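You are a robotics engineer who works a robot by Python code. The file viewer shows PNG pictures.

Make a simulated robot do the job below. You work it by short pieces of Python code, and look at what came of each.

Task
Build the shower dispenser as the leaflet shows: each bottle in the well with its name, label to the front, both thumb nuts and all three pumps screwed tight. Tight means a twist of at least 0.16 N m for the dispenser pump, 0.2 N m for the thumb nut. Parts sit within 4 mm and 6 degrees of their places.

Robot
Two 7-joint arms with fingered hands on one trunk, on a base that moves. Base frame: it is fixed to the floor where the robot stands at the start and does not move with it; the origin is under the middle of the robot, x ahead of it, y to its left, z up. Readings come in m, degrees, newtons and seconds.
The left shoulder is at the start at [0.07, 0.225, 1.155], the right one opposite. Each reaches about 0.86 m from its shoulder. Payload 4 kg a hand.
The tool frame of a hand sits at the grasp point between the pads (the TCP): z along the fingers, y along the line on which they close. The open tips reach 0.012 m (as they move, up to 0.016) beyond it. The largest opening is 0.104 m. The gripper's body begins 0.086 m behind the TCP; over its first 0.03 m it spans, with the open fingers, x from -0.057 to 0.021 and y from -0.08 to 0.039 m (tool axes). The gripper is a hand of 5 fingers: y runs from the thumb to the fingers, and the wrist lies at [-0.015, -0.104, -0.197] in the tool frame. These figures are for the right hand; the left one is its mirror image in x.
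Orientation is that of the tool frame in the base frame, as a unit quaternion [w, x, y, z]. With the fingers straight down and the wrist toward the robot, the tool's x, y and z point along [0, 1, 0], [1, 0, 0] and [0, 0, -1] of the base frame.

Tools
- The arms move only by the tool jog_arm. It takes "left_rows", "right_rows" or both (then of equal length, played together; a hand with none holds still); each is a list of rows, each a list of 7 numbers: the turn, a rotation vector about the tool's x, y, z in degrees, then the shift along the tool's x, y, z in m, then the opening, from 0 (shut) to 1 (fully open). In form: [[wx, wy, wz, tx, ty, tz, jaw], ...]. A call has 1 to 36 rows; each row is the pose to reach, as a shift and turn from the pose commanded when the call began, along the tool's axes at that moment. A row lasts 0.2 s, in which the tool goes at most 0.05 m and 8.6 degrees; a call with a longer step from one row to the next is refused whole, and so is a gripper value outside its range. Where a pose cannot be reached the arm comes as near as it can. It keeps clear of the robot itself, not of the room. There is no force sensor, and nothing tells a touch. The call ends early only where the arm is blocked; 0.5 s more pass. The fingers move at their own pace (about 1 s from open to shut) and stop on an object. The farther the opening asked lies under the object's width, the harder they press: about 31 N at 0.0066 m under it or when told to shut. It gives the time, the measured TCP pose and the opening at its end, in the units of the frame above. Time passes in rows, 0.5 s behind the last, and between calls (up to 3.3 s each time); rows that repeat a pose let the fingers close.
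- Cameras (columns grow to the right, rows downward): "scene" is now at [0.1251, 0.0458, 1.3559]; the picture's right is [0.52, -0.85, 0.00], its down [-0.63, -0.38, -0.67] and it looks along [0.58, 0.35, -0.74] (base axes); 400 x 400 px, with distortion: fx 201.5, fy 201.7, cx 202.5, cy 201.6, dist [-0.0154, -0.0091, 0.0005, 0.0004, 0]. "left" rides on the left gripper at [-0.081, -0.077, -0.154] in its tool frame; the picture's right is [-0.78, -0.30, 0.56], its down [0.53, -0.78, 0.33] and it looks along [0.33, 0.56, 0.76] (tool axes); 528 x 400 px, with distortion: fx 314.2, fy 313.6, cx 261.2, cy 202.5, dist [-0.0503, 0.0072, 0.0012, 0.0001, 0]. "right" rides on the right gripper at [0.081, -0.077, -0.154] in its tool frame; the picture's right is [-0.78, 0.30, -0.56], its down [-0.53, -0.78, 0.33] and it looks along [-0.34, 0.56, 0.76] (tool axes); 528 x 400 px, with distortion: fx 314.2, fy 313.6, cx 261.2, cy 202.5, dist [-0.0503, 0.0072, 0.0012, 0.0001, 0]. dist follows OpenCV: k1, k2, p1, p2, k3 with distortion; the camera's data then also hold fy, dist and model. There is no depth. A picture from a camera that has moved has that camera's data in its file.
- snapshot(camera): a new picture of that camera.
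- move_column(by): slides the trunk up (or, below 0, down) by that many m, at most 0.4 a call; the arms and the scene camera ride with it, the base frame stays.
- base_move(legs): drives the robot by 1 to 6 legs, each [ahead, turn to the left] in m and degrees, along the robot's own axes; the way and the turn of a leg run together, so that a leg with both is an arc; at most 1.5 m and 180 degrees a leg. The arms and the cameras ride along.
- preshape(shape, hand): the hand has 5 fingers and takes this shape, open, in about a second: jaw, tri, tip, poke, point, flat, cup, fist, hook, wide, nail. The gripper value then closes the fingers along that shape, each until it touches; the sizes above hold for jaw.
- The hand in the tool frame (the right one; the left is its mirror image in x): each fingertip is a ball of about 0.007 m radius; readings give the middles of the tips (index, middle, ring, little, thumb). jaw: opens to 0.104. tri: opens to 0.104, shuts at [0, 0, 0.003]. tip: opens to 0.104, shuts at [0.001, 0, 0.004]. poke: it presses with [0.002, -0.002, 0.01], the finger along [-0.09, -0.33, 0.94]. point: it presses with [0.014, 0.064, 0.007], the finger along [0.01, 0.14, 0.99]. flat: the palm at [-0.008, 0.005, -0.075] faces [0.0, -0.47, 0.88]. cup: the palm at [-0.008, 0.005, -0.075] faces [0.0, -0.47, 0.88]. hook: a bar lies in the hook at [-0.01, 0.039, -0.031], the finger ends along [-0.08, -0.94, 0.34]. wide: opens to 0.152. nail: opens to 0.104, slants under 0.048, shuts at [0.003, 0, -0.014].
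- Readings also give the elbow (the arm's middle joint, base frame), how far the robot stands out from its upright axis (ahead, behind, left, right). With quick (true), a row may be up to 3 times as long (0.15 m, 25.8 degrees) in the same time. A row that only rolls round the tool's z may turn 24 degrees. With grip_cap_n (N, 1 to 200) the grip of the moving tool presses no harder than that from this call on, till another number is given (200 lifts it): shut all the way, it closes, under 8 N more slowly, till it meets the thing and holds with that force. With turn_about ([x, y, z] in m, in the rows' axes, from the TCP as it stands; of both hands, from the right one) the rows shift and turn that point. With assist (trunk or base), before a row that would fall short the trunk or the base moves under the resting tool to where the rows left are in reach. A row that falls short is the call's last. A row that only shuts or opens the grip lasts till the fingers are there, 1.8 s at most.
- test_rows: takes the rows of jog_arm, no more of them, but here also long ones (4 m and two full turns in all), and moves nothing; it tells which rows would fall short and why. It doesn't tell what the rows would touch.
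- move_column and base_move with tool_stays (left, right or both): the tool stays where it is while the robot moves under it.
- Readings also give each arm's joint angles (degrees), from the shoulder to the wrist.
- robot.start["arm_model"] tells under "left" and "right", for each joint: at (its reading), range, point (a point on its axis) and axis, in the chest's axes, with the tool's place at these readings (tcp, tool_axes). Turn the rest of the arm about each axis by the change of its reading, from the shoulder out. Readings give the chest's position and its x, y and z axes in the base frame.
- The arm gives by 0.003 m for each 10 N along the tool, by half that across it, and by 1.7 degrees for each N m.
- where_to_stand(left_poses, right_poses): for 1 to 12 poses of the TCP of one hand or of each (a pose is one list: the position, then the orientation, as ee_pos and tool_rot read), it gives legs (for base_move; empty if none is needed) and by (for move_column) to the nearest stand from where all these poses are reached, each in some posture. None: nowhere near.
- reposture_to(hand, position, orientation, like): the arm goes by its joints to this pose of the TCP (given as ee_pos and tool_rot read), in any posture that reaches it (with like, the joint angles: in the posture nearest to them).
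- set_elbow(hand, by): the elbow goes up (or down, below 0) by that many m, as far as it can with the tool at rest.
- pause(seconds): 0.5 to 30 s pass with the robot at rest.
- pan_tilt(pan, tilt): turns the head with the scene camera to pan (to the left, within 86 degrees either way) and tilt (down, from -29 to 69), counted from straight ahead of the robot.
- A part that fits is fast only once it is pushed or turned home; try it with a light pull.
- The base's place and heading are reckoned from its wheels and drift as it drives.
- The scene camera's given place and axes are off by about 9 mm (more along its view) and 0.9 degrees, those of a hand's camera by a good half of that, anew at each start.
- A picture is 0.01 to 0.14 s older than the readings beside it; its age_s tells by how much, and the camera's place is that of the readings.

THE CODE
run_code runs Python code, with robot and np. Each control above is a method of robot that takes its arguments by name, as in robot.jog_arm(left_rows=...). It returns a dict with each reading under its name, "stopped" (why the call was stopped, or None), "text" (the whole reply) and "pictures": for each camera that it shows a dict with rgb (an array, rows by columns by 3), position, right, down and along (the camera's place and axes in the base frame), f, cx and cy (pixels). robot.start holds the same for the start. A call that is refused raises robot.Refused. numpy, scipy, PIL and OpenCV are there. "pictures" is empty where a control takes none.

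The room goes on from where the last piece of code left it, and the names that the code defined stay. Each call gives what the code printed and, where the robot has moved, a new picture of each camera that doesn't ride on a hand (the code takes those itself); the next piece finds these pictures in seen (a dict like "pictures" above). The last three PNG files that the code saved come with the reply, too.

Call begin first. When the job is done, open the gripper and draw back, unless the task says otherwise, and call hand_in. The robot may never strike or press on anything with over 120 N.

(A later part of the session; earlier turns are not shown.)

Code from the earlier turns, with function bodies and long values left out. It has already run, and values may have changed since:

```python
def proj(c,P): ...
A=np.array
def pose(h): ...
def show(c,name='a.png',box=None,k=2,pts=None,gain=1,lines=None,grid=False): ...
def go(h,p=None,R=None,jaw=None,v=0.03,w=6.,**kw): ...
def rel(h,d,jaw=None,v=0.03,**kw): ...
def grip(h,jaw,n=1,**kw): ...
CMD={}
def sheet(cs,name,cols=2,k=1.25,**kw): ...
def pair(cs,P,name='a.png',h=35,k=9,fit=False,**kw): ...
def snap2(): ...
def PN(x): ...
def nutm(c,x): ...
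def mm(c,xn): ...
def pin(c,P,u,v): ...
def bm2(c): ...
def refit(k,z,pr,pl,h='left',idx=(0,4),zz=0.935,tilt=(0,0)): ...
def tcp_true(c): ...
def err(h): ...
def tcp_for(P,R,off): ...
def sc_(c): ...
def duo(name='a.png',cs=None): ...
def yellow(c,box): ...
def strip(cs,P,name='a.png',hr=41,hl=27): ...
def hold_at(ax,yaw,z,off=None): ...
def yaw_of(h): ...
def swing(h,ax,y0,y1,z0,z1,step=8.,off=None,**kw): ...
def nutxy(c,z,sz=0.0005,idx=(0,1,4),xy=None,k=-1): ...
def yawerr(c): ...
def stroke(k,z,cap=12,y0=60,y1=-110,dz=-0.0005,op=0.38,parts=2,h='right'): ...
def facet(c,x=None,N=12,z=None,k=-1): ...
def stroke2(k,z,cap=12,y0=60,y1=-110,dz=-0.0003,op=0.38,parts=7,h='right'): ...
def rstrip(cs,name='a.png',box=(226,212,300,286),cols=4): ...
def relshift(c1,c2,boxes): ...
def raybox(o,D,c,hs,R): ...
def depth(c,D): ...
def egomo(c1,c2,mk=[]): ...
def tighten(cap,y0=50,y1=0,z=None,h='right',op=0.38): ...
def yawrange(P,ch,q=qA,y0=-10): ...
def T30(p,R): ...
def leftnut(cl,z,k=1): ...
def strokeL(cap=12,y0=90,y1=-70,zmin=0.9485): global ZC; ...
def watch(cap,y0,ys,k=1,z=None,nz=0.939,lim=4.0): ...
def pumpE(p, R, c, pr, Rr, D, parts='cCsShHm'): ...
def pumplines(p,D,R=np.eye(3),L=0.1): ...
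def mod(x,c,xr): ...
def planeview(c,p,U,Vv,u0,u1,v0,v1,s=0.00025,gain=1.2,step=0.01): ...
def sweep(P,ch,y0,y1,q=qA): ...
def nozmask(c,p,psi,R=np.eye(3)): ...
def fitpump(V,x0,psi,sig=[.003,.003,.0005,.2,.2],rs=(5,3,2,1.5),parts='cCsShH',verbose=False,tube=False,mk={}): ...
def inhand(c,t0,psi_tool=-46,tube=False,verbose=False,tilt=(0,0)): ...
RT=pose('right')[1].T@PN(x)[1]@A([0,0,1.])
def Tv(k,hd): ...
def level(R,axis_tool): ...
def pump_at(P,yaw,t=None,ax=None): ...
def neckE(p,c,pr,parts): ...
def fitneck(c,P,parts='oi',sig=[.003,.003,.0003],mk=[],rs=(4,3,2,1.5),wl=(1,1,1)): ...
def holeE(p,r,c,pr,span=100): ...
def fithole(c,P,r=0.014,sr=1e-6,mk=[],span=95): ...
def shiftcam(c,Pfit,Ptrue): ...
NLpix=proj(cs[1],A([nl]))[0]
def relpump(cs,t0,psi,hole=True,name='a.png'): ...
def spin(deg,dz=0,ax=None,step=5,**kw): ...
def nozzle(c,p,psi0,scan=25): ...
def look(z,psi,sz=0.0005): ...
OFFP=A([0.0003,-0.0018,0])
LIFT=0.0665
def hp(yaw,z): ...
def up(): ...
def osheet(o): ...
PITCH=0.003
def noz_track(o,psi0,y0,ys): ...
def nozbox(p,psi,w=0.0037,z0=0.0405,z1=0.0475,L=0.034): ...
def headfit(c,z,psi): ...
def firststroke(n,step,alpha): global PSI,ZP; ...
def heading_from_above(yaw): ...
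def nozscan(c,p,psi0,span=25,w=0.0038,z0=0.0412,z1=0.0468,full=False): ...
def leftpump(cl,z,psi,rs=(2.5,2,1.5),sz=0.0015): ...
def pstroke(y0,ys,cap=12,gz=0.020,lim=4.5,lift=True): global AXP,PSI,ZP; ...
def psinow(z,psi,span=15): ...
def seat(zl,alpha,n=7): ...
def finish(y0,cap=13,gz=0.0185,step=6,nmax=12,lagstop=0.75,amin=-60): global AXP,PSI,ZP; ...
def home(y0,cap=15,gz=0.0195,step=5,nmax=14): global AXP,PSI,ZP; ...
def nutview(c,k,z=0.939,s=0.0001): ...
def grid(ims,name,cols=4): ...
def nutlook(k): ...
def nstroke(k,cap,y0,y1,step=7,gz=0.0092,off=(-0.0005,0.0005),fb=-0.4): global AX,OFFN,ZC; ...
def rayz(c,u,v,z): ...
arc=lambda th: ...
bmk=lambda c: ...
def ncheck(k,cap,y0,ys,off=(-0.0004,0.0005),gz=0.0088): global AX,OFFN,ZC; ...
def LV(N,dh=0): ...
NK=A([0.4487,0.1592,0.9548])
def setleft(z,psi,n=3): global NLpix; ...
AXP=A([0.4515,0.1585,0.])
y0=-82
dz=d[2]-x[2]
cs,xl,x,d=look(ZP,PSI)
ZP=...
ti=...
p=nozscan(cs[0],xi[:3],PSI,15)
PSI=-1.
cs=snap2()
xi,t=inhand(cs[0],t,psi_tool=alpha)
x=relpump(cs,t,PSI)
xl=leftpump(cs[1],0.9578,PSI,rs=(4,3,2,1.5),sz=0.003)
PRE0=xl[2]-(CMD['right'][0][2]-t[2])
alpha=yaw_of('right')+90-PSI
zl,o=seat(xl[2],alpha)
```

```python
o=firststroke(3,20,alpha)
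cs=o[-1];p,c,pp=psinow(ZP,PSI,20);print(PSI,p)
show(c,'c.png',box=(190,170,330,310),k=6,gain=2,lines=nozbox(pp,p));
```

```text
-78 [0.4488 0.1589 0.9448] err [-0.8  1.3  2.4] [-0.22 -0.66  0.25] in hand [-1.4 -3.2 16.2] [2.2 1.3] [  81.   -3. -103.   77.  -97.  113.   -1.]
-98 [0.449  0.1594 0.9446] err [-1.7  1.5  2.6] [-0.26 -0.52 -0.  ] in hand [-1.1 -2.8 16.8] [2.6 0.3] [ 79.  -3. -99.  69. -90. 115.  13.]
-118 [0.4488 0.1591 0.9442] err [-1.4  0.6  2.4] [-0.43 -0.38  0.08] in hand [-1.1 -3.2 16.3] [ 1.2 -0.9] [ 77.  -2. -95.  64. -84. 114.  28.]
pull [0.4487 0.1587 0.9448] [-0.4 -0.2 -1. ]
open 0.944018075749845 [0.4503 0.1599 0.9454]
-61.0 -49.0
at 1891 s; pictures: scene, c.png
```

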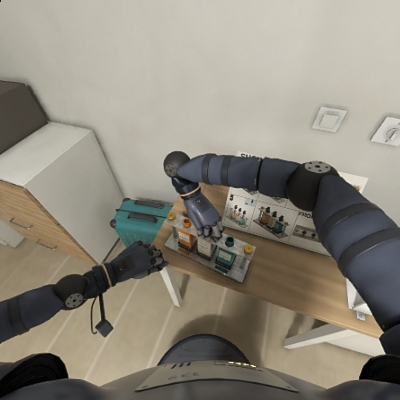

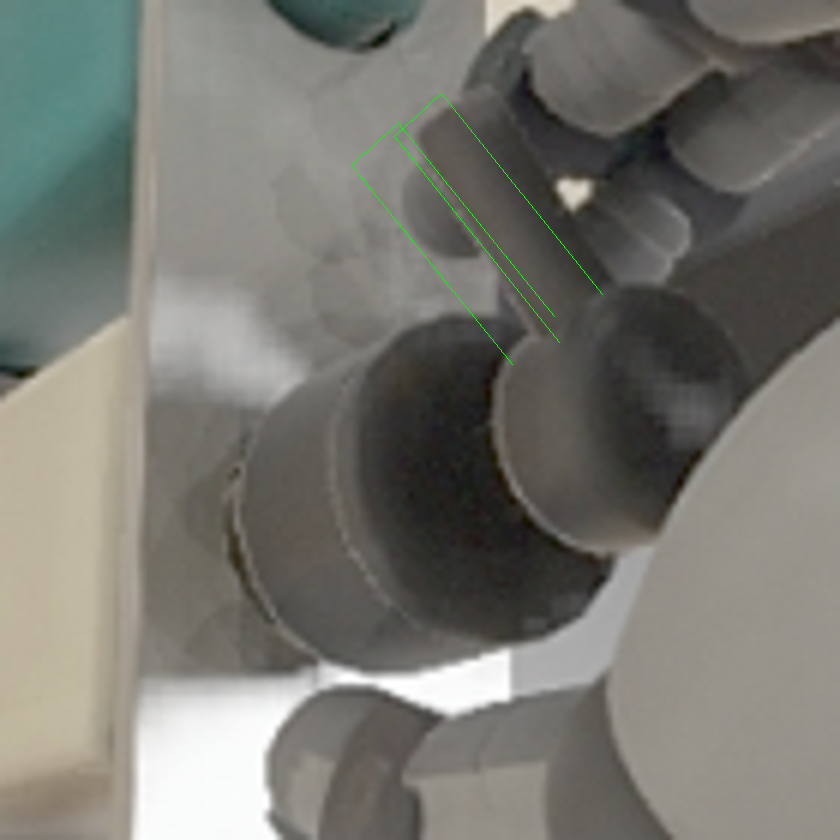

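```python
PSI=300.;ZP=0.9446;up()
o=pstroke(78,[15,-50,-110],cap=11,gz=0.0205)
y0=min(80,PSI-90+25);print(y0)
o2=pstroke(y0,[-30,-115],cap=11,gz=0.0185)
sheet([k[0] for k in (o[0],o[-1],o2[0],o2[-1])],'s.png',k=2.4,box=(170,170,370,350),gain=1.6)
```

```text
alpha 228 psi 300.0 z 0.9444 (exp 0.9446) in tool [ 0.4 -2.  19.8] axis [0.4513 0.159 ] yawerr -0.05
   15 z 0.9441 err [-0.4  0.5  0.4] [-0.22 -0.07  0.16] [[9.3, 16.2], [-9.4, 16.6], [-0.1, -24.6]]
   -50 z 0.9439 err [-0.9  1.4  0.5] [-0.06 -0.22 -0.02] [[10.2, 16.2], [-9.4, 16.6], [-0.4, -24.6]]
   -110 z 0.9434 err [-2.5  1.3 -0.2] [-0.08 -0.24  0.1 ] [[9.4, 17.1], [-9.4, 16.6], [0.0, -24.2]]
  open z 0.9430 (exp 0.9430) springback [ 0.223  0.076  0.839 -0.011  0.02  -0.027] psi 112.0
47.0
alpha 25 psi 113.0 z 0.9431 (exp 0.9430) in tool [-0.4 -3.3 16.8] axis [0.4511 0.1584] yawerr -0.12
   -30 z 0.9431 err [-1.1  1.1  0.7] [-0.15 -0.45  0.15] [[9.3, 17.3], [-9.1, 16.6], [-1.4, -23.9]]
   -115 z 0.9422 err [-0.4  0.2  0. ] [-0.09 -0.4  -0.13] [[9.8, 17.5], [-9.1, 16.6], [0.2, -24.2]]
  open z 0.9417 (exp 0.9417) springback [ 0.133  0.154  0.927  0.102 -0.049 -0.018] psi -41.5
at 1935 s; pictures: scene, s.png
```

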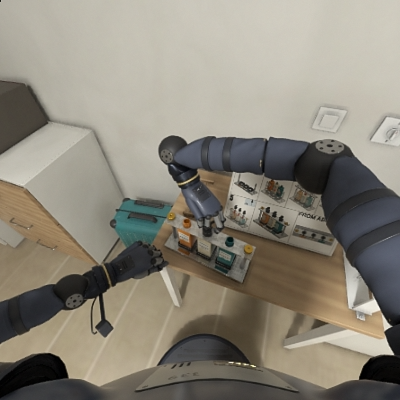

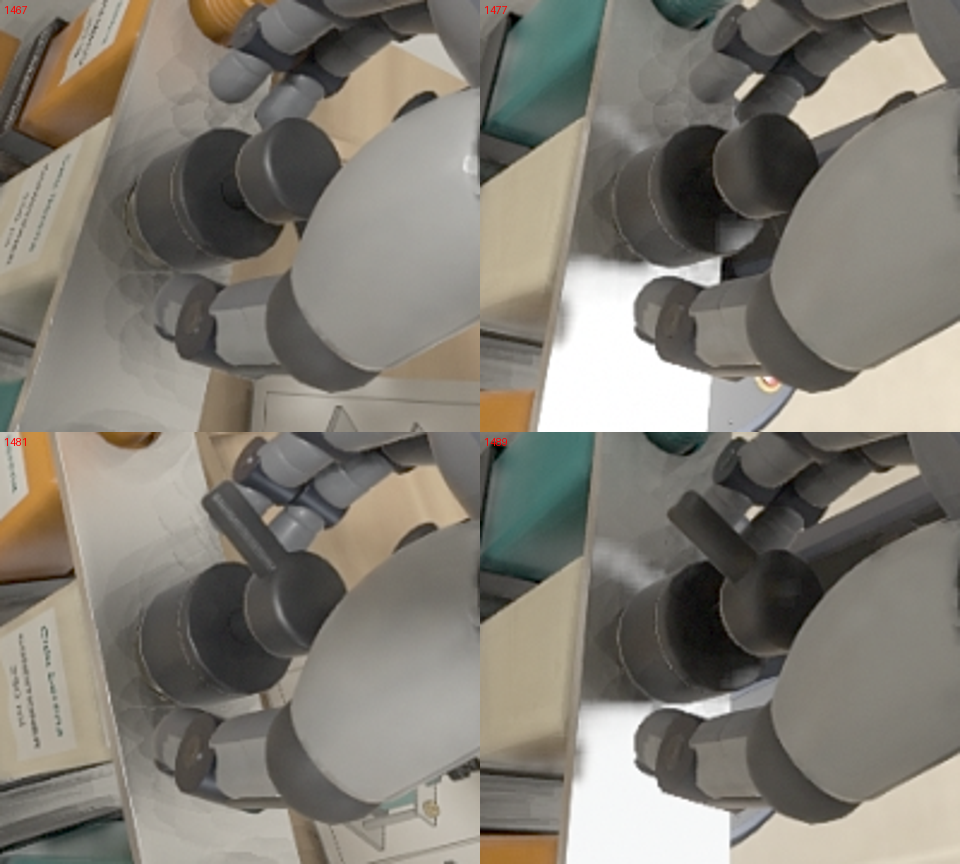

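```python
o=pstroke(80,[-15,-110],cap=11,gz=0.0205)
y0=min(80,PSI-90+25);print(y0)
o2=pstroke(y0,[-30,-115],cap=11,gz=0.0185)
y1=80-(PSI-190);print(PSI,y1)
o3=pstroke(80,[20,y1],cap=11,gz=0.0205)
sheet([k[0] for k in (o2[0],o2[-1],o3[0],o3[-1])],'s.png',k=2.4,box=(170,170,370,350),gain=1.6)
```

```text
alpha 212 psi 318.5 z 0.9417 (exp 0.9417) in tool [ 0.4 -2.1 20.8] axis [0.4512 0.1585] yawerr -0.00
   -15 z 0.9413 err [-0.8  1.3  0.4] [-0.09 -0.46 -0.03] [[8.8, 16.9], [-9.0, 18.1], [-0.2, -23.9]]
   -110 z 0.9403 err [-1.1  0.5 -0.9] [-0.32 -0.17  0.1 ] [[9.4, 16.0], [-8.4, 17.8], [-0.2, -23.9]]
  open z 0.9397 (exp 0.9401) springback [-0.785  0.117  1.156  0.12  -0.079 -0.036] psi 128.5
63.5
alpha 25 psi 131.5 z 0.9400 (exp 0.9400) in tool [ 0.5 -1.9 17.3] axis [0.4507 0.1581] yawerr 0.03
   -30 z 0.9394 err [-1.2  1.1  0.2] [-0.14 -0.33  0.04] [[9.4, 18.8], [-9.0, 17.5], [-0.4, -22.0]]
   -115 z 0.9389 err [-0.4  2.3  1.3] [-0.41 -0.23 -0.24] [[9.4, 18.8], [-9.0, 17.5], [-0.4, -22.0]]
  open z 0.9381 (exp 0.9385) springback [-0.029  0.059  1.022  0.083 -0.048 -0.017] psi -42.5
317.5 -47.5
alpha 212 psi 317.5 z 0.9386 (exp 0.9384) in tool [ 0.  -2.4 19.2] axis [0.4508 0.1579] yawerr -0.26
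   20 z 0.9387 err [-0.5  0.8  1.7] [-0.03 -0.25  0.1 ] [[9.9, 18.0], [-9.2, 18.2], [0.1, -22.9]]
   -47.5 z 0.9385 err [-0.6  1.1  0.8] [-0.13 -0.56  0.12] [[9.0, 17.0], [-8.8, 19.6], [-1.4, -23.4]]
  open z 0.9378 (exp 0.9373) springback [ 0.021 -0.488  0.201  0.092  0.108 -0.217] psi 190.0
at 1996 s; pictures: scene, s.png
```

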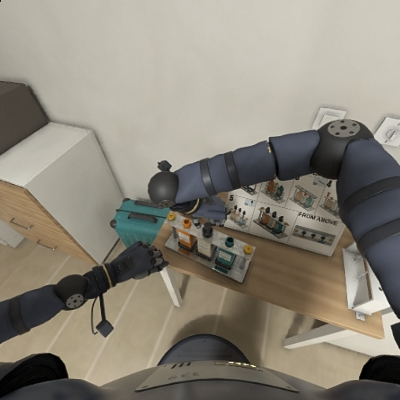

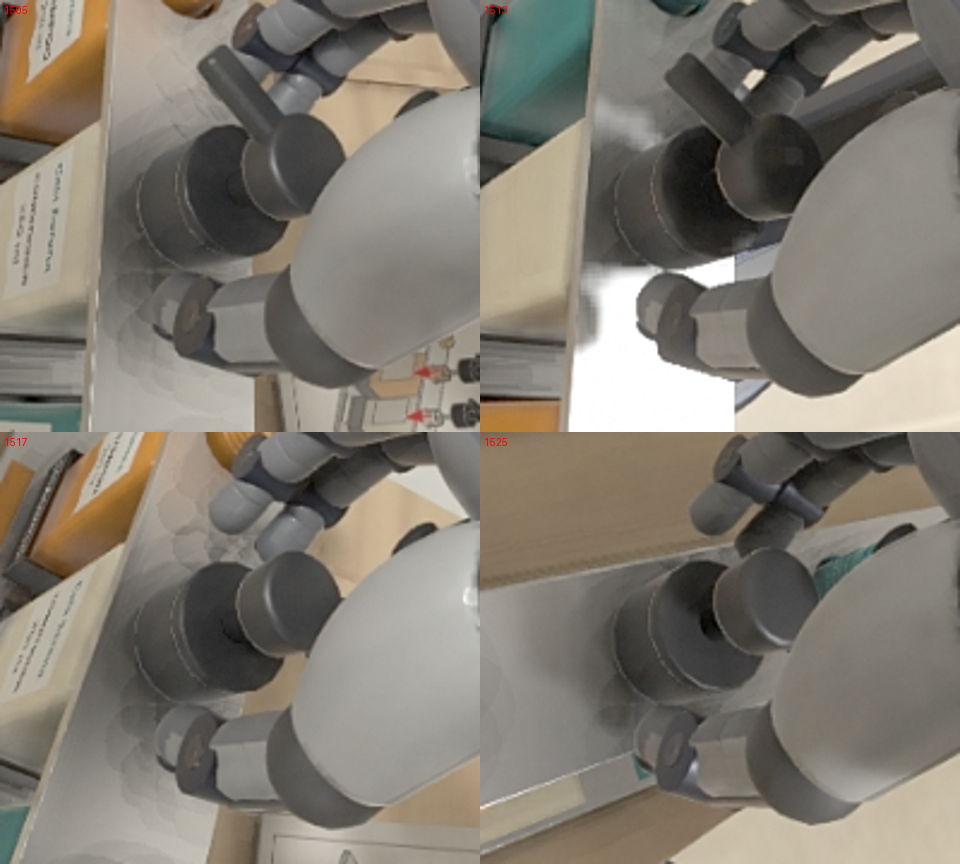

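```python
PSI=193.;o=finish(84,cap=14)
```

```text
psi 198.5 z 0.9374 in tool [ 0.3 -1.2 20. ] yawerr 0.10
  yaw 78.0 psi 198.5 err [-0.3  2.8  0.9] yawerr 0.3 [[9.4, 18.6], [-8.8, 18.0], [-2.0, -21.1]]
  yaw 72.0 psi 191.5 err [-0.6  0.6  1. ] yawerr -0.1 [[9.4, 18.6], [-8.8, 18.0], [0.1, -21.5]]
  yaw 66.0 psi 184.5 err [-0.3  0.8  1. ] yawerr 0.15 [[9.4, 18.6], [-9.3, 17.2], [0.1, -21.5]]
  yaw 60.0 psi 178.0 err [-0.4  0.8  0.8] yawerr 0.01 [[9.4, 18.6], [-9.3, 17.2], [0.1, -21.5]]
  yaw 54.0 psi 174.0 err [-0.7  0.9  1.3] yawerr 0.11 [[9.4, 18.6], [-8.4, 18.4], [-0.4, -21.1]]
  yaw 48.0 psi 168.5 err [-1.   1.1  1.2] yawerr 0.3 [[9.4, 18.6], [-8.4, 18.4], [-0.4, -21.1]]
  yaw 42.0 psi 162.5 err [-1.7  1.  -0.9] yawerr -0.38 [[9.4, 18.6], [-8.4, 18.4], [-0.4, -21.1]]
  yaw 36.0 psi 154.5 err [-1.6  0.8 -0.8] yawerr -0.05 [[9.4, 18.6], [-8.7, 16.7], [0.0, -21.1]]
  yaw 30.0 psi 151.0 err [-1.9  1.2 -0.8] yawerr 0.08 [[9.4, 18.6], [-8.2, 18.0], [-1.1, -21.0]]
  yaw 24.0 psi 145.5 err [-2.   1.2 -1.1] yawerr 0.11 [[9.4, 18.6], [-8.2, 18.0], [-1.1, -21.0]]
  yaw 18.0 psi 137.5 err [-2.2  0.2  1. ] yawerr 0.03 [[9.4, 18.6], [-7.9, 16.6], [-0.2, -20.9]]
  yaw 12.0 psi 131.5 err [-2.4  0.1  1.1] yawerr 0.18 [[9.4, 18.6], [-7.9, 16.6], [-0.2, -20.9]]
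  open z 0.9372 springback [ 0.479  0.382  0.292  0.038  0.006 -0.051] yawerr 0.07 psi 131.5
at 2016 s; pictures: scene, c.png
```

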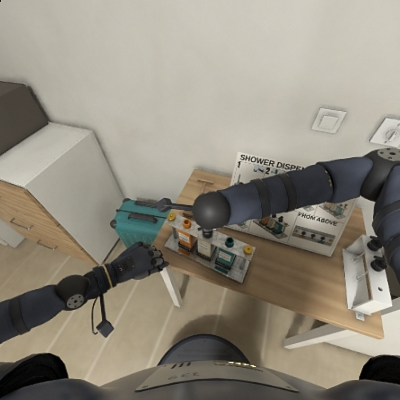

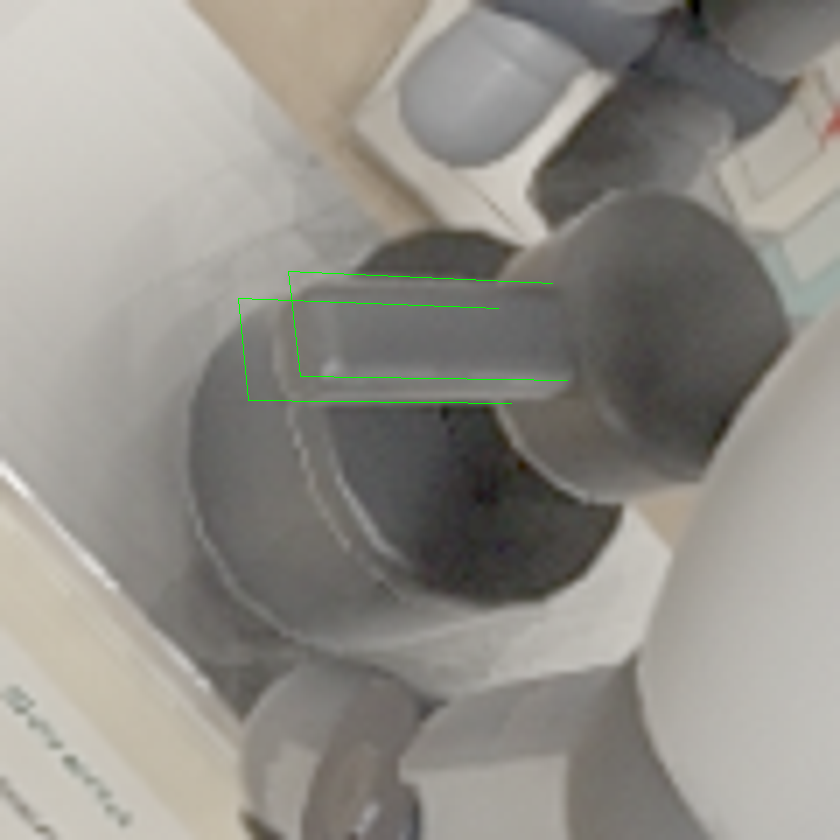

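```python
ZP=0.9371;o=finish(64,cap=14,step=8,nmax=16)
```

```text
psi 130.0 z 0.9372 in tool [ 1.1 -2.3 18.2] yawerr -0.22
  yaw 56.0 psi 128.0 err [-0.2  1.9 -1.3] yawerr 0.03 [[9.1, 19.0], [-8.8, 17.7], [-2.8, -20.7]]
  yaw 48.0 psi 128.5 err [-0.4  1.5 -0.1] yawerr 0.41 [[9.1, 17.8], [-8.8, 17.7], [-3.9, -20.8]]
  yaw 40.0 psi 129.5 err [-0.7  0.8 -1.5] yawerr 0.47 [[9.1, 17.8], [-8.9, 17.8], [-3.9, -20.8]]
  yaw 32.0 psi 130.0 err [-0.8  0.7 -1. ] yawerr 0.72 [[9.1, 17.8], [-8.9, 17.8], [-5.0, -20.6]]
  open z 0.9370 springback [-1.085  0.806  0.861 -0.085  0.142 -0.69 ] yawerr -0.09 psi 131.0
at 2030 s; pictures: scene, c.png
```

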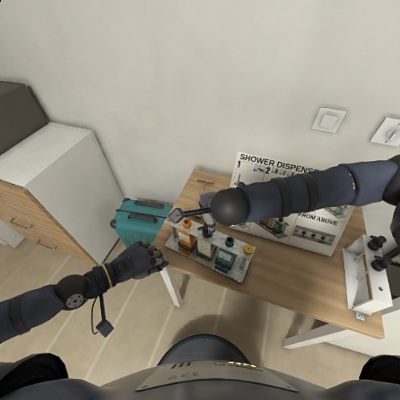

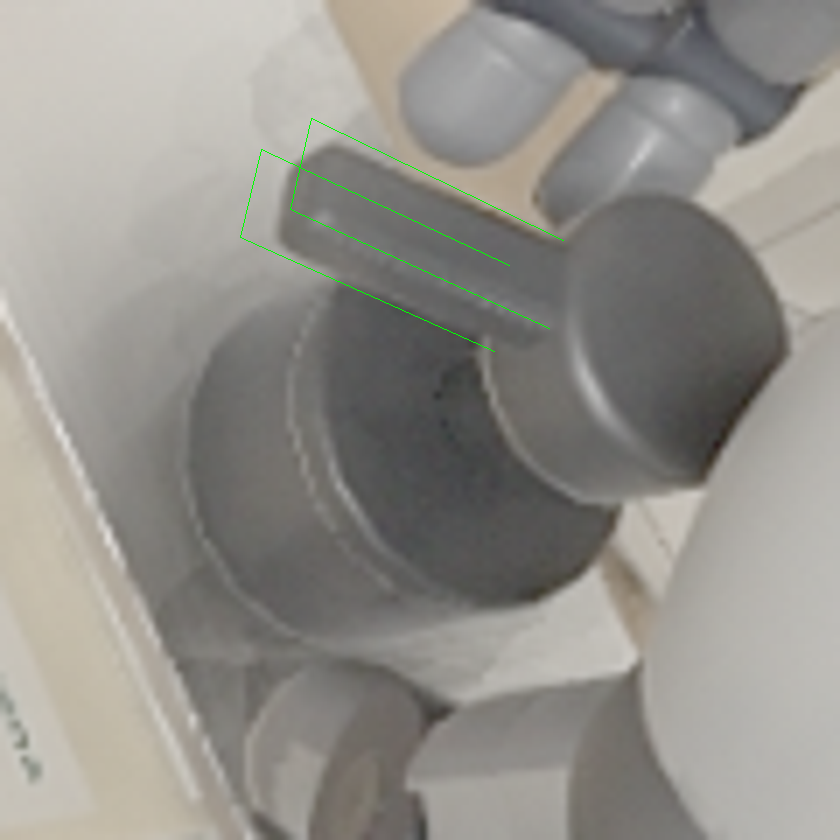

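```python
PSI=130.5;ZP=0.9372
o=pstroke(-105,[-95,-85,-75,-60,0,80],cap=15,gz=0.0205)
y0=max(-110,PSI-8-90-360+15);print(y0)
o2=pstroke(y0,[-10,80],cap=11,gz=0.0185)
sheet([k[0] for k in (o[0],o[-1],o2[0],o2[-1])],'s.png',k=2.4,box=(170,170,370,350),gain=1.6)
```

```text
alpha 214 psi 130.5 z 0.9368 (exp 0.9372) in tool [ 0.1 -2.8 20.7] axis [0.4506 0.1582] yawerr -0.03
   -95 z 0.9372 err [-1.3  1.4 -1.3] [-0.43 -0.39 -0.07] [[9.3, 17.9], [-9.3, 17.5], [1.0, -24.1]]
   -85 z 0.9374 err [-1.6  1.4 -1.4] [-0.06 -0.1  -0.5 ] [[9.3, 17.9], [-10.2, 15.8], [3.3, -22.8]]
   -75 z 0.9380 err [-1.3  1.4 -0.2] [-0.05 -0.1  -0.15] [[8.1, 16.9], [-9.5, 18.8], [-2.8, -22.8]]
   -60 z 0.9379 err [-2.5  2.2 -1.7] [ 0.29 -0.22 -0.23] [[8.9, 18.1], [-8.7, 16.1], [3.5, -22.8]]
   0 z 0.9380 err [-1.4 -0.3 -1.9] [-0.52 -0.33 -0.2 ] [[8.9, 18.1], [-9.0, 15.0], [-1.5, -22.0]]
   80 z 0.9392 err [ 1.9  0.6 -2. ] [ 0.14 -0.56 -0.16] [[9.0, 19.8], [-9.5, 15.4], [-1.0, -22.5]]
  open z 0.9385 (exp 0.9387) springback [-2.822 -0.993  3.794  0.519  0.509  0.106] psi 315.5
-110
alpha 24 psi 312.0 z 0.9380 (exp 0.9387) in tool [-0.1 -2.  18.4] axis [0.4512 0.1587] yawerr -0.00
   -10 z 0.9404 err [-0.1 -0.6  0.5] [-0.09 -0.24 -0.1 ] [[9.6, 17.9], [-7.9, 17.0], [-0.3, -23.1]]
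   80 z 0.9404 err [-0.   0.7  0.3] [ 0.18 -0.14 -0.16] [[9.6, 17.9], [-7.9, 17.0], [-0.3, -23.1]]
  open z 0.9399 (exp 0.9402) springback [-1.235  0.025  0.951  0.045  0.184 -0.014] psi 477.0
at 2076 s; pictures: scene, s.png
```

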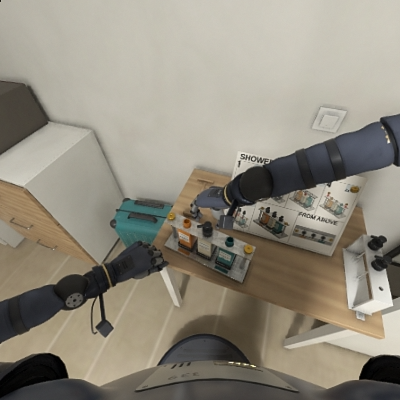

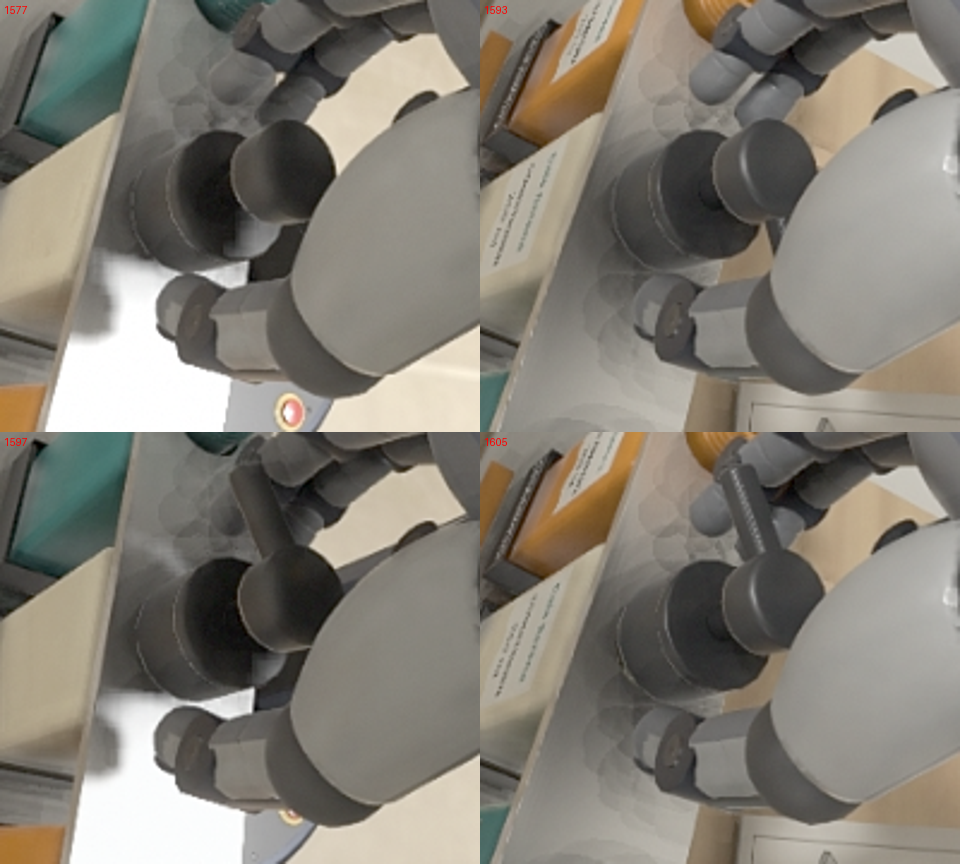

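```python
swing('right',AXP,yaw_of('right'),30,ZP+LIFT,ZP+LIFT,off=OFFP)
p,c,pp=psinow(ZP,130,25);print(p,pp)
u,v=proj(c,A([pp+[0,0,0.04]]))[0].astype(int)
show(c,'c.png',box=(u-60,v-60,u+60,v+60),k=7,gain=2,lines=nozbox(pp,p));
```

```text
120.0 [0.4497 0.1588 0.9406]
at 2078 s; pictures: scene, c.png
```

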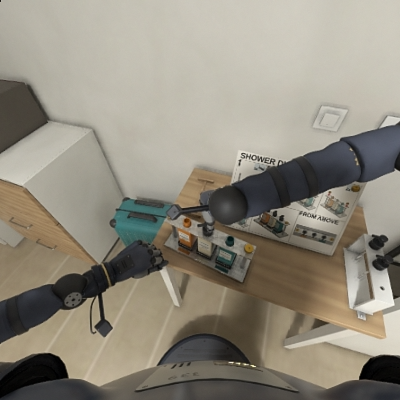

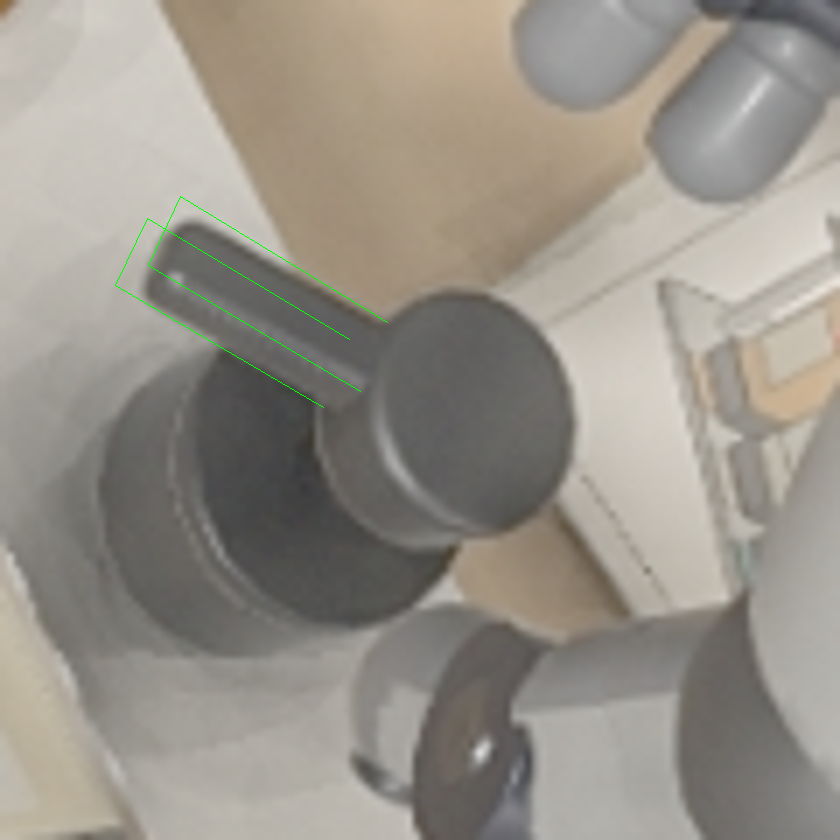

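```python
PSI=120.5;ZP=0.9401
o=pstroke(-112,[-15,80],cap=11,gz=0.0205)
ps=PSI;o2=pstroke(-118,[-20,80],cap=11,gz=0.0185);print(PSI,(ps+198)%360)
swing('right',AXP,yaw_of('right'),45,ZP+LIFT,ZP+LIFT,off=OFFP);PSI=psinow(ZP,145,25)[0];print(PSI)
o3=pstroke(-105,[-30,-105+(303-PSI)],cap=11,gz=0.0205)
sheet([k[0] for k in (o2[0],o2[-1],o3[0],o3[-1])],'s.png',k=2.4,box=(170,170,370,350),gain=1.6)
```

```text
alpha 218 psi 120.5 z 0.9393 (exp 0.9401) in tool [-0.4 -1.5 21.1] axis [0.4509 0.159 ] yawerr -0.26
   -15 z 0.9410 err [-2.1  0.9 -1.7] [-0.09 -0.35  0.11] [[8.3, 18.3], [-8.8, 17.5], [0.3, -21.7]]
   80 z 0.9413 err [-0.8 -0.4 -0.5] [ 0.12 -0.39 -0.26] [[8.3, 18.3], [-8.8, 17.5], [0.3, -21.7]]
  open z 0.9411 (exp 0.9417) springback [ 0.177  0.09  -0.681 -0.049 -0.042  0.012] psi 312.5
alpha 20 psi 309.5 z 0.9410 (exp 0.9415) in tool [ 0.1 -1.4 17.9] axis [0.4508 0.159 ] yawerr -0.17
   -20 z 0.9427 err [-0.4  1.2 -0.1] [ 0.01 -0.57 -0.25] [[9.7, 18.2], [-9.5, 18.5], [0.4, -21.9]]
   80 z 0.9437 err [ 0.8 -0.1 -1. ] [ 0.14 -0.56 -0.26] [[9.7, 18.2], [-7.6, 17.8], [0.4, -21.9]]
  open z 0.9432 (exp 0.9432) springback [-0.153 -0.006  0.779 -0.001  0.006  0.006] psi 508.5
148.5 150.5
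148.0
alpha 197 psi 148.0 z 0.9433 (exp 0.9432) in tool [ 0.3 -1.5 22.1] axis [0.4513 0.1589] yawerr 0.18
   -30 z 0.9444 err [-2.1  1.4 -0.8] [-0.13 -0.22 -0.11] [[9.7, 19.3], [-9.2, 19.1], [0.2, -23.8]]
   50.0 z 0.9448 err [-0.3  1.4  0.4] [-0.21 -0.29 -0.29] [[9.0, 17.5], [-9.2, 19.1], [0.2, -23.8]]
  open z 0.9443 (exp 0.9445) springback [ 0.187  0.263 -0.182 -0.039  0.003  0.422] psi 303.0
at 2141 s; pictures: scene, s.png
```

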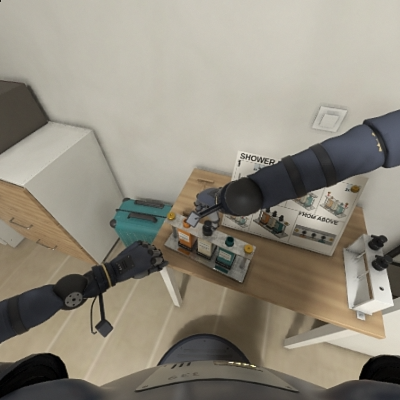

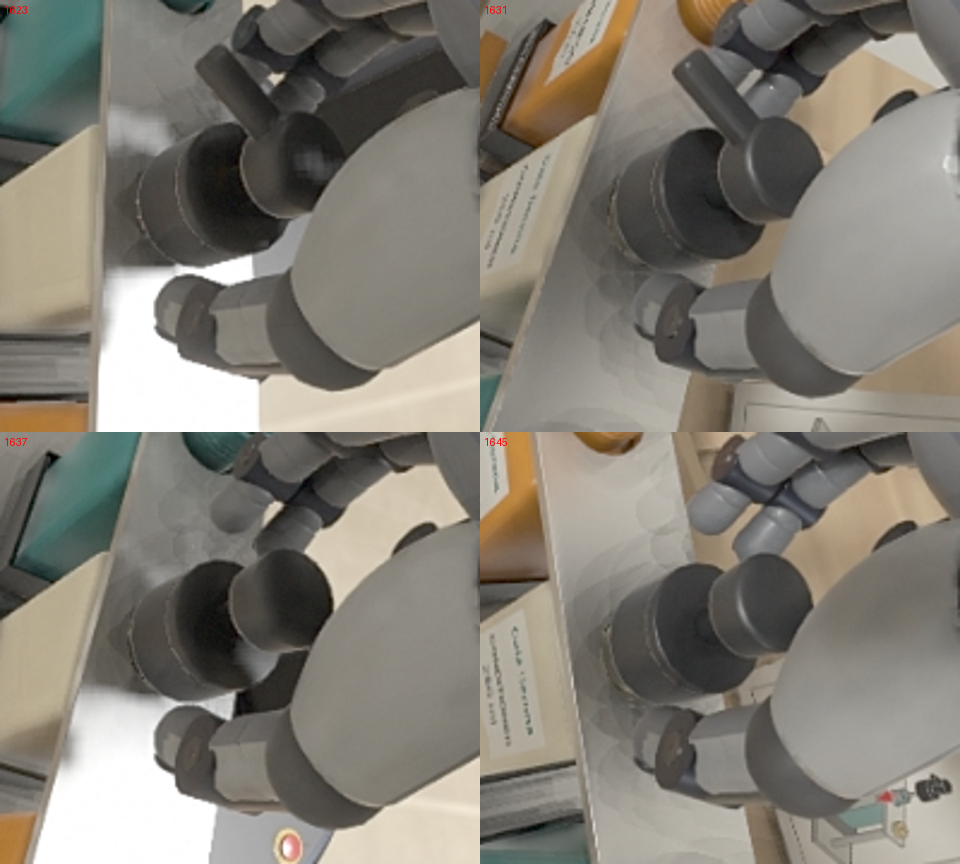

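```python
y0=-118
swing('right',AXP,yaw_of('right'),y0,ZP+LIFT,ZP+LIFT,off=OFFP)
p,c,pp=psinow(ZP,298,25);print(p,pp)
u,v=proj(c,A([pp+[0,0,0.04]]))[0].astype(int)
show(c,'c.png',box=(u-60,v-60,u+60,v+60),k=7,gain=2,lines=nozbox(pp,p));
```

```text
303.0 [0.4489 0.1605 0.9452]
at 2145 s; pictures: scene, c.png
```

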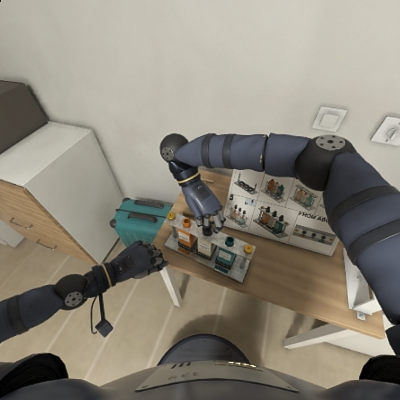

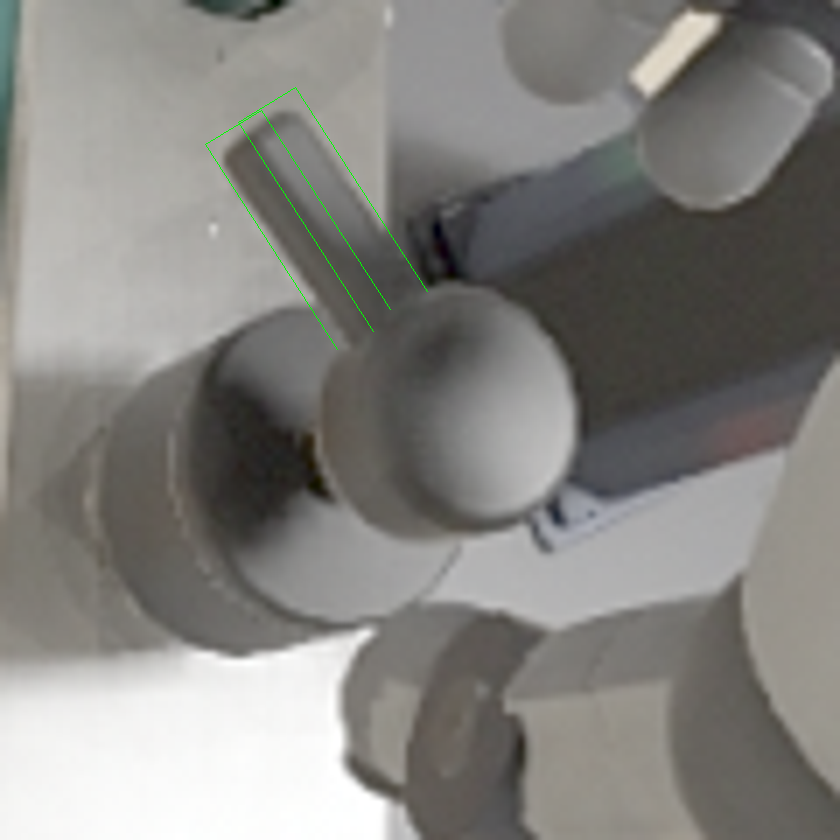

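```python
PSI=303.
go('right',*hp(y0,ZP+0.034),v=0.01)
cs,xl,x,d=look(ZP,PSI);AXP[:2]=0.5*AXP[:2]+0.5*d[:2];dz=d[2]-x[2]
go('right',*hp(y0,ZP+dz+0.018),v=0.005)
cs,xl,x,d=look(ZP,PSI);t=pose('right')[1].T@(x[:3]-tcp_true(cs[0]));alpha=(y0+90-PSI+180)%360-180;print(PSI,alpha,t)
grip('right',0.0,grip_cap_n=12)
cs=snap2();xl=leftpump(cs[1],ZP,PSI);xi,t=inhand(cs[0],t,psi_tool=alpha);PRE0=xl[2]-(CMD['right'][0][2]-t[2]);print(xl,xi,t,PRE0)
def pulltest(z,h=0.004):
    cs=snap2();z0=leftpump(cs[1],z,PSI)[2]
    rel('right',[0,0,h],v=0.002);cs=snap2();z1=leftpump(cs[1],z0+h/2,PSI,rs=(4,3,2,1.5),sz=0.003)[2];e=err('right')[0]
    print(f'psi {PSI%360:.0f} z {z0:.4f} rise {1000*(z1-z0):.1f} of {h*1000:.0f}, err',e.round(1))
    return z0,z1
for i in range(7):
    z0,z1=pulltest(ZP)
    if z1-z0>0.0027: break
    rel('right',[0,0,-0.004],v=0.002)
    spin(13,PITCH*13/360);PSI+=13;ZP+=PITCH*13/360
PSI%=360
```

```text
303.0 29.0 [ 0.0001 -0.0028  0.0169]
[0.4487 0.1582 0.9445 0.0974 0.2401] [ 0.4508  0.1623  0.945   2.1648 -0.7287] [-0.0006 -0.0033  0.0158] -0.001386176583844656
psi 303 z 0.9445 rise 0.4 of 4, err [ 0.1  1.5 -2.8]
psi 316 z 0.9449 rise 0.2 of 4, err [-1.   1.1 -3.2]
psi 329 z 0.9448 rise 0.6 of 4, err [-0.1  0.8 -3.2]
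psi 342 z 0.9452 rise 0.5 of 4, err [ 0.6  1.3 -4.3]
psi 355 z 0.9454 rise 0.3 of 4, err [ 0.   2.2 -3.8]
psi 8 z 0.9456 rise 4.0 of 4, err [-0.4  1.2 -0.1]
at 2162 s; pictures: scene
```

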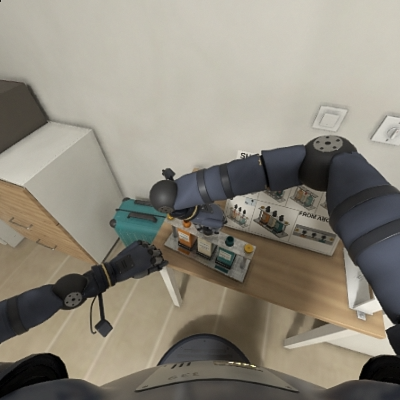

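```python
rel('right',[0,0,0.012],v=0.003);rel('right',[0,0,0.05],v=0.008)
zc=z1+0.062
def tiltmeas(zc,tube=(-0.05,-0.006)):
    cs=snap2();xi,ti=inhand(cs[0],t,psi_tool=alpha);pin(cs[1],NK,*NLpix)
    x=fitpump(cs,xi,PSI,sig=[.003,.003,.003,3,3],rs=(5,3,2,1.5),tube=tube)
    R=cs[0]['poses']['right'][1];a=PN(x)[1][:,2]
    print('yaw',round(yaw_of('right')),'fit',x,'axis in tool',R.T@a,'cmd',CMD['right'][1].T@a,'t',(ti*1000).round(1),xi[3:].round(1))
    return cs,x,CMD['right'][1].T@a
cs,x,a1=tiltmeas(zc);pair(cs,x[:3]-[0,0,0.005],'a.png',h=90,k=4,gain=1.4,fit=True)
spin(80);PSI+=80
cs,x,a2=tiltmeas(zc);pair(cs,x[:3]-[0,0,0.005],'b.png',h=90,k=4,gain=1.4,fit=True);print(RT)
```

```text
yaw -53 fit [ 0.4475  0.1563  1.0099 -0.3001  1.3632] axis in tool [ 0.0258  0.0148 -0.9996] cmd [ 0.0222  0.0101 -0.9997] t [-1.5 -1.4 15.9] [1.  1.5]
yaw 27 fit [ 0.4507  0.1596  1.0101 -1.5483  0.3019] axis in tool [ 0.0156  0.0186 -0.9997] cmd [ 0.0217  0.017  -0.9996] t [-0.5 -1.7 15.3] [-1.8 -0.1]
[ 0.0263 -0.0291 -0.9992]
at 2169 s; pictures: scene, a.png, b.png
```

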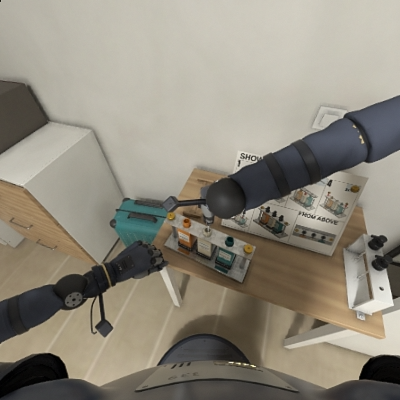

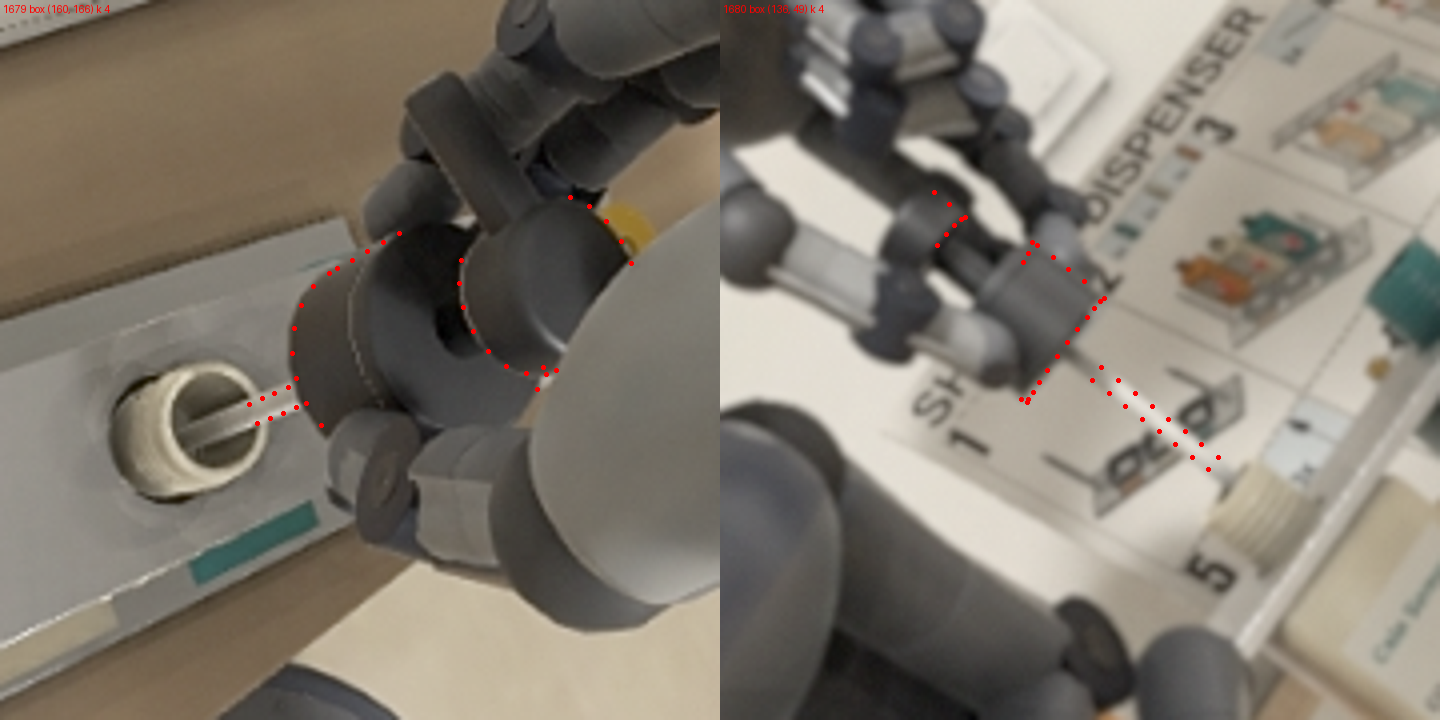

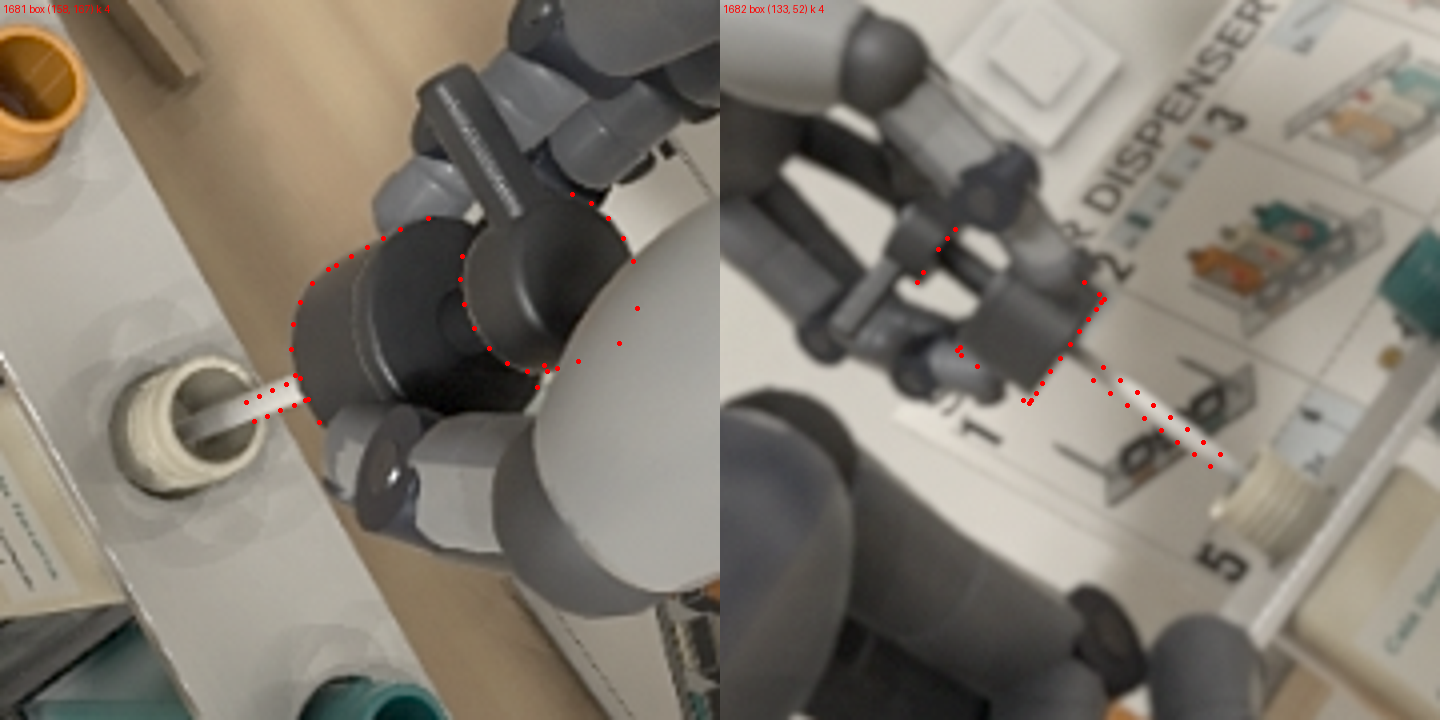

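```python
spin(-2-PSI);PSI=-2.
RT=A([0.022,0.012,-0.9997]);t=A([-0.001,-0.0016,0.0158]);yw=yaw_of('right')
Pc=CMD['right'][0]+CMD['right'][1]@t
go('right',*pump_at(Pc,yw,t=t),v=0.003,w=1)
cs,x,a1=tiltmeas(zc);print(nozscan(cs[0],x[:3],PSI,15))
rel('right',[NK[0]-x[0],NK[1]-0.0007-x[1],0],v=0.002)
rel('right',[0,0,-0.04],v=0.008);rel('right',[0,0,0.959-(x[2]-0.04)],v=0.003)
cs=snap2();xi,t=inhand(cs[0],t,psi_tool=alpha);print(xi,t,nozscan(cs[0],xi[:3],PSI,15),yaw_of('right'))
x=relpump(cs,t,PSI)
```

```text
yaw -63 fit [ 0.4476  0.1573  1.0104  0.5738 -0.9608] axis in tool [ 0.0053  0.0167 -0.9998] cmd [ 0.0025  0.0133 -0.9999] t [-1.  -1.2 16.1] [ 0.8 -0.3]
-8.0
[0.4493 0.1595 0.9602 0.7983 0.1959] [-0.0012 -0.0011  0.0161] 3.0 -63.00756477537186
pins [ 0.4 -0.3  0.1] [-0.1 -0.5  0.5] pump-neck mm [ 1.   -0.85  4.51] tilt [ 0.8 -0.1]
at 2177 s; pictures: scene, a.png
```

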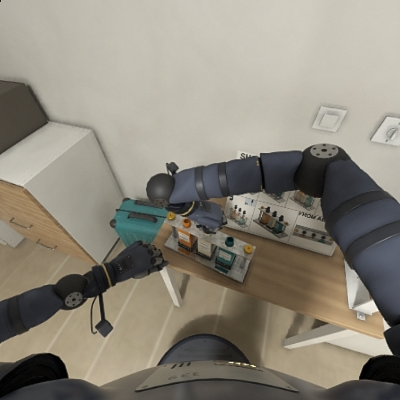

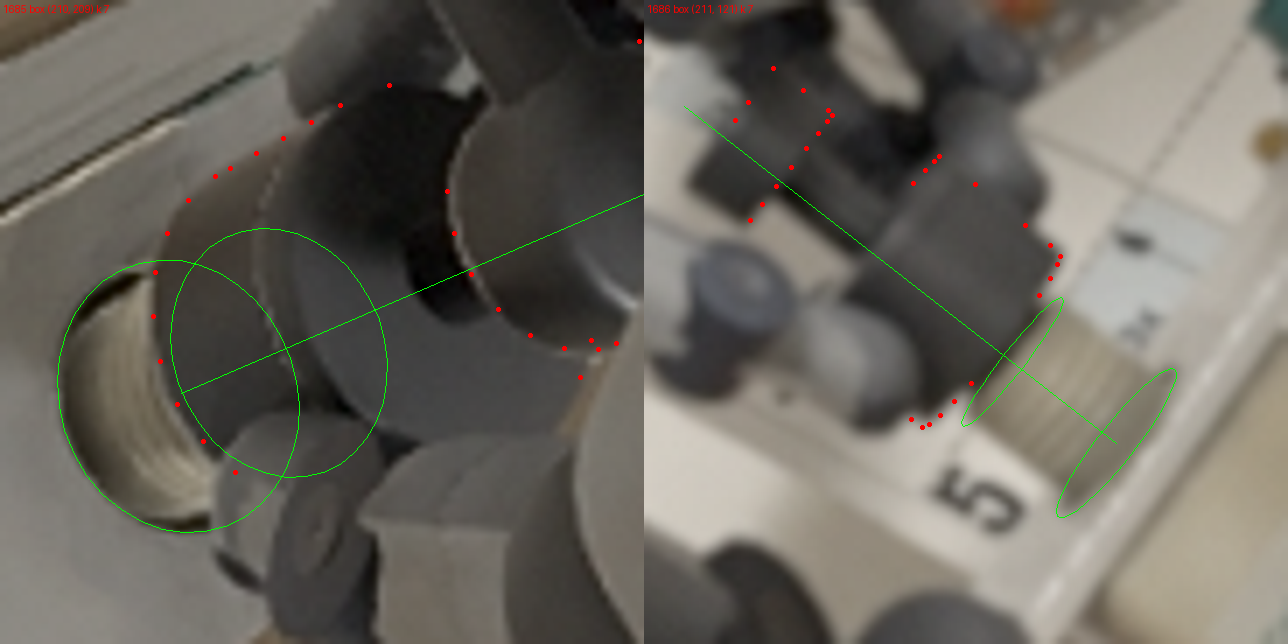

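```python
spin(6);PSI=4.;rel('right',[-0.0007,0.0002,0],v=0.002)
cs=snap2();xl=leftpump(cs[1],0.9593,PSI,rs=(4,3,2,1.5),sz=0.003);PRE0=xl[2]-(CMD['right'][0][2]-t[2]);print(xl,PRE0)
alpha=yaw_of('right')+90-PSI
zl,o=seat(xl[2],alpha,n=8)
pair(o[-1],NK+[0,0,0.008],'a.png',h=46,k=7,gain=1.4,fit=True)
if zl<0.9465:
    o=firststroke(3,20,alpha)
```

```text
[ 0.4487  0.1584  0.961   0.0691 -0.5275] 0.00017116326359734035
[0.4487 0.1584 0.9566] -4.4 pre -1.4 err [-0.2  0.7 -0.6] in hand [-1.6 -1.3 16.4] [1.2 0.6]
[0.4489 0.1589 0.9536] -3.0 pre -1.4 err [ 0.7  1.8 -0.2] in hand [-1.8 -1.3 16.3] [0.9 0.6]
[0.4486 0.1583 0.9506] -3.0 pre -1.3 err [ 0.8  0.6 -1.8] in hand [-2.1 -1.2 16.6] [0.8 0.9]
[0.4487 0.1585 0.948 ] -2.6 pre -0.9 err [-1.   2.2 -0.3] in hand [-1.5 -2.4 16.1] [1.3 1.7]
[0.4486 0.1582 0.9456] -2.4 pre -1.3 err [-0.6  1.7 -0.9] in hand [-1.9 -2.  16.6] [1.1 1.7]
[0.4486 0.1584 0.9454] -0.2 pre 0.4 err [-0.4  1.9  0.8] in hand [-1.9 -2.1 16.3] [1.4 1.7]
[0.4487 0.1589 0.9454] -0.0 pre 2.4 err [-1.   2.3  2.4] in hand [-2.4 -1.2 16.5] [0.9 1.6]
-77 [0.4486 0.1582 0.9451] err [-1.4  0.8  2.6] [-0.22 -0.5   0.23] in hand [-2.1 -2.6 15.7] [2.9 0.3] [  80.   -3. -102.   78.  -99.  115.   -0.]
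-97 [0.4488 0.1588 0.9446] err [-0.4  0.2  2.5] [-0.27 -0.44  0.18] in hand [-2.2 -2.4 15.7] [ 2.9 -0.1] [  80.   -4. -100.   70.  -90.  115.   13.]
-117 [0.4488 0.1588 0.9443] err [-0.5  0.1  2.7] [-0.1  -0.67  0.17] in hand [-2.3 -2.  16.1] [ 1.7 -0.6] [ 78.  -2. -95.  64. -84. 115.  28.]
pull [0.4487 0.1587 0.9447] [-1.1  0.7 -1.6]
open 0.9440197061563335 [0.4501 0.1591 0.9451]
at 2190 s; pictures: scene, a.png
```

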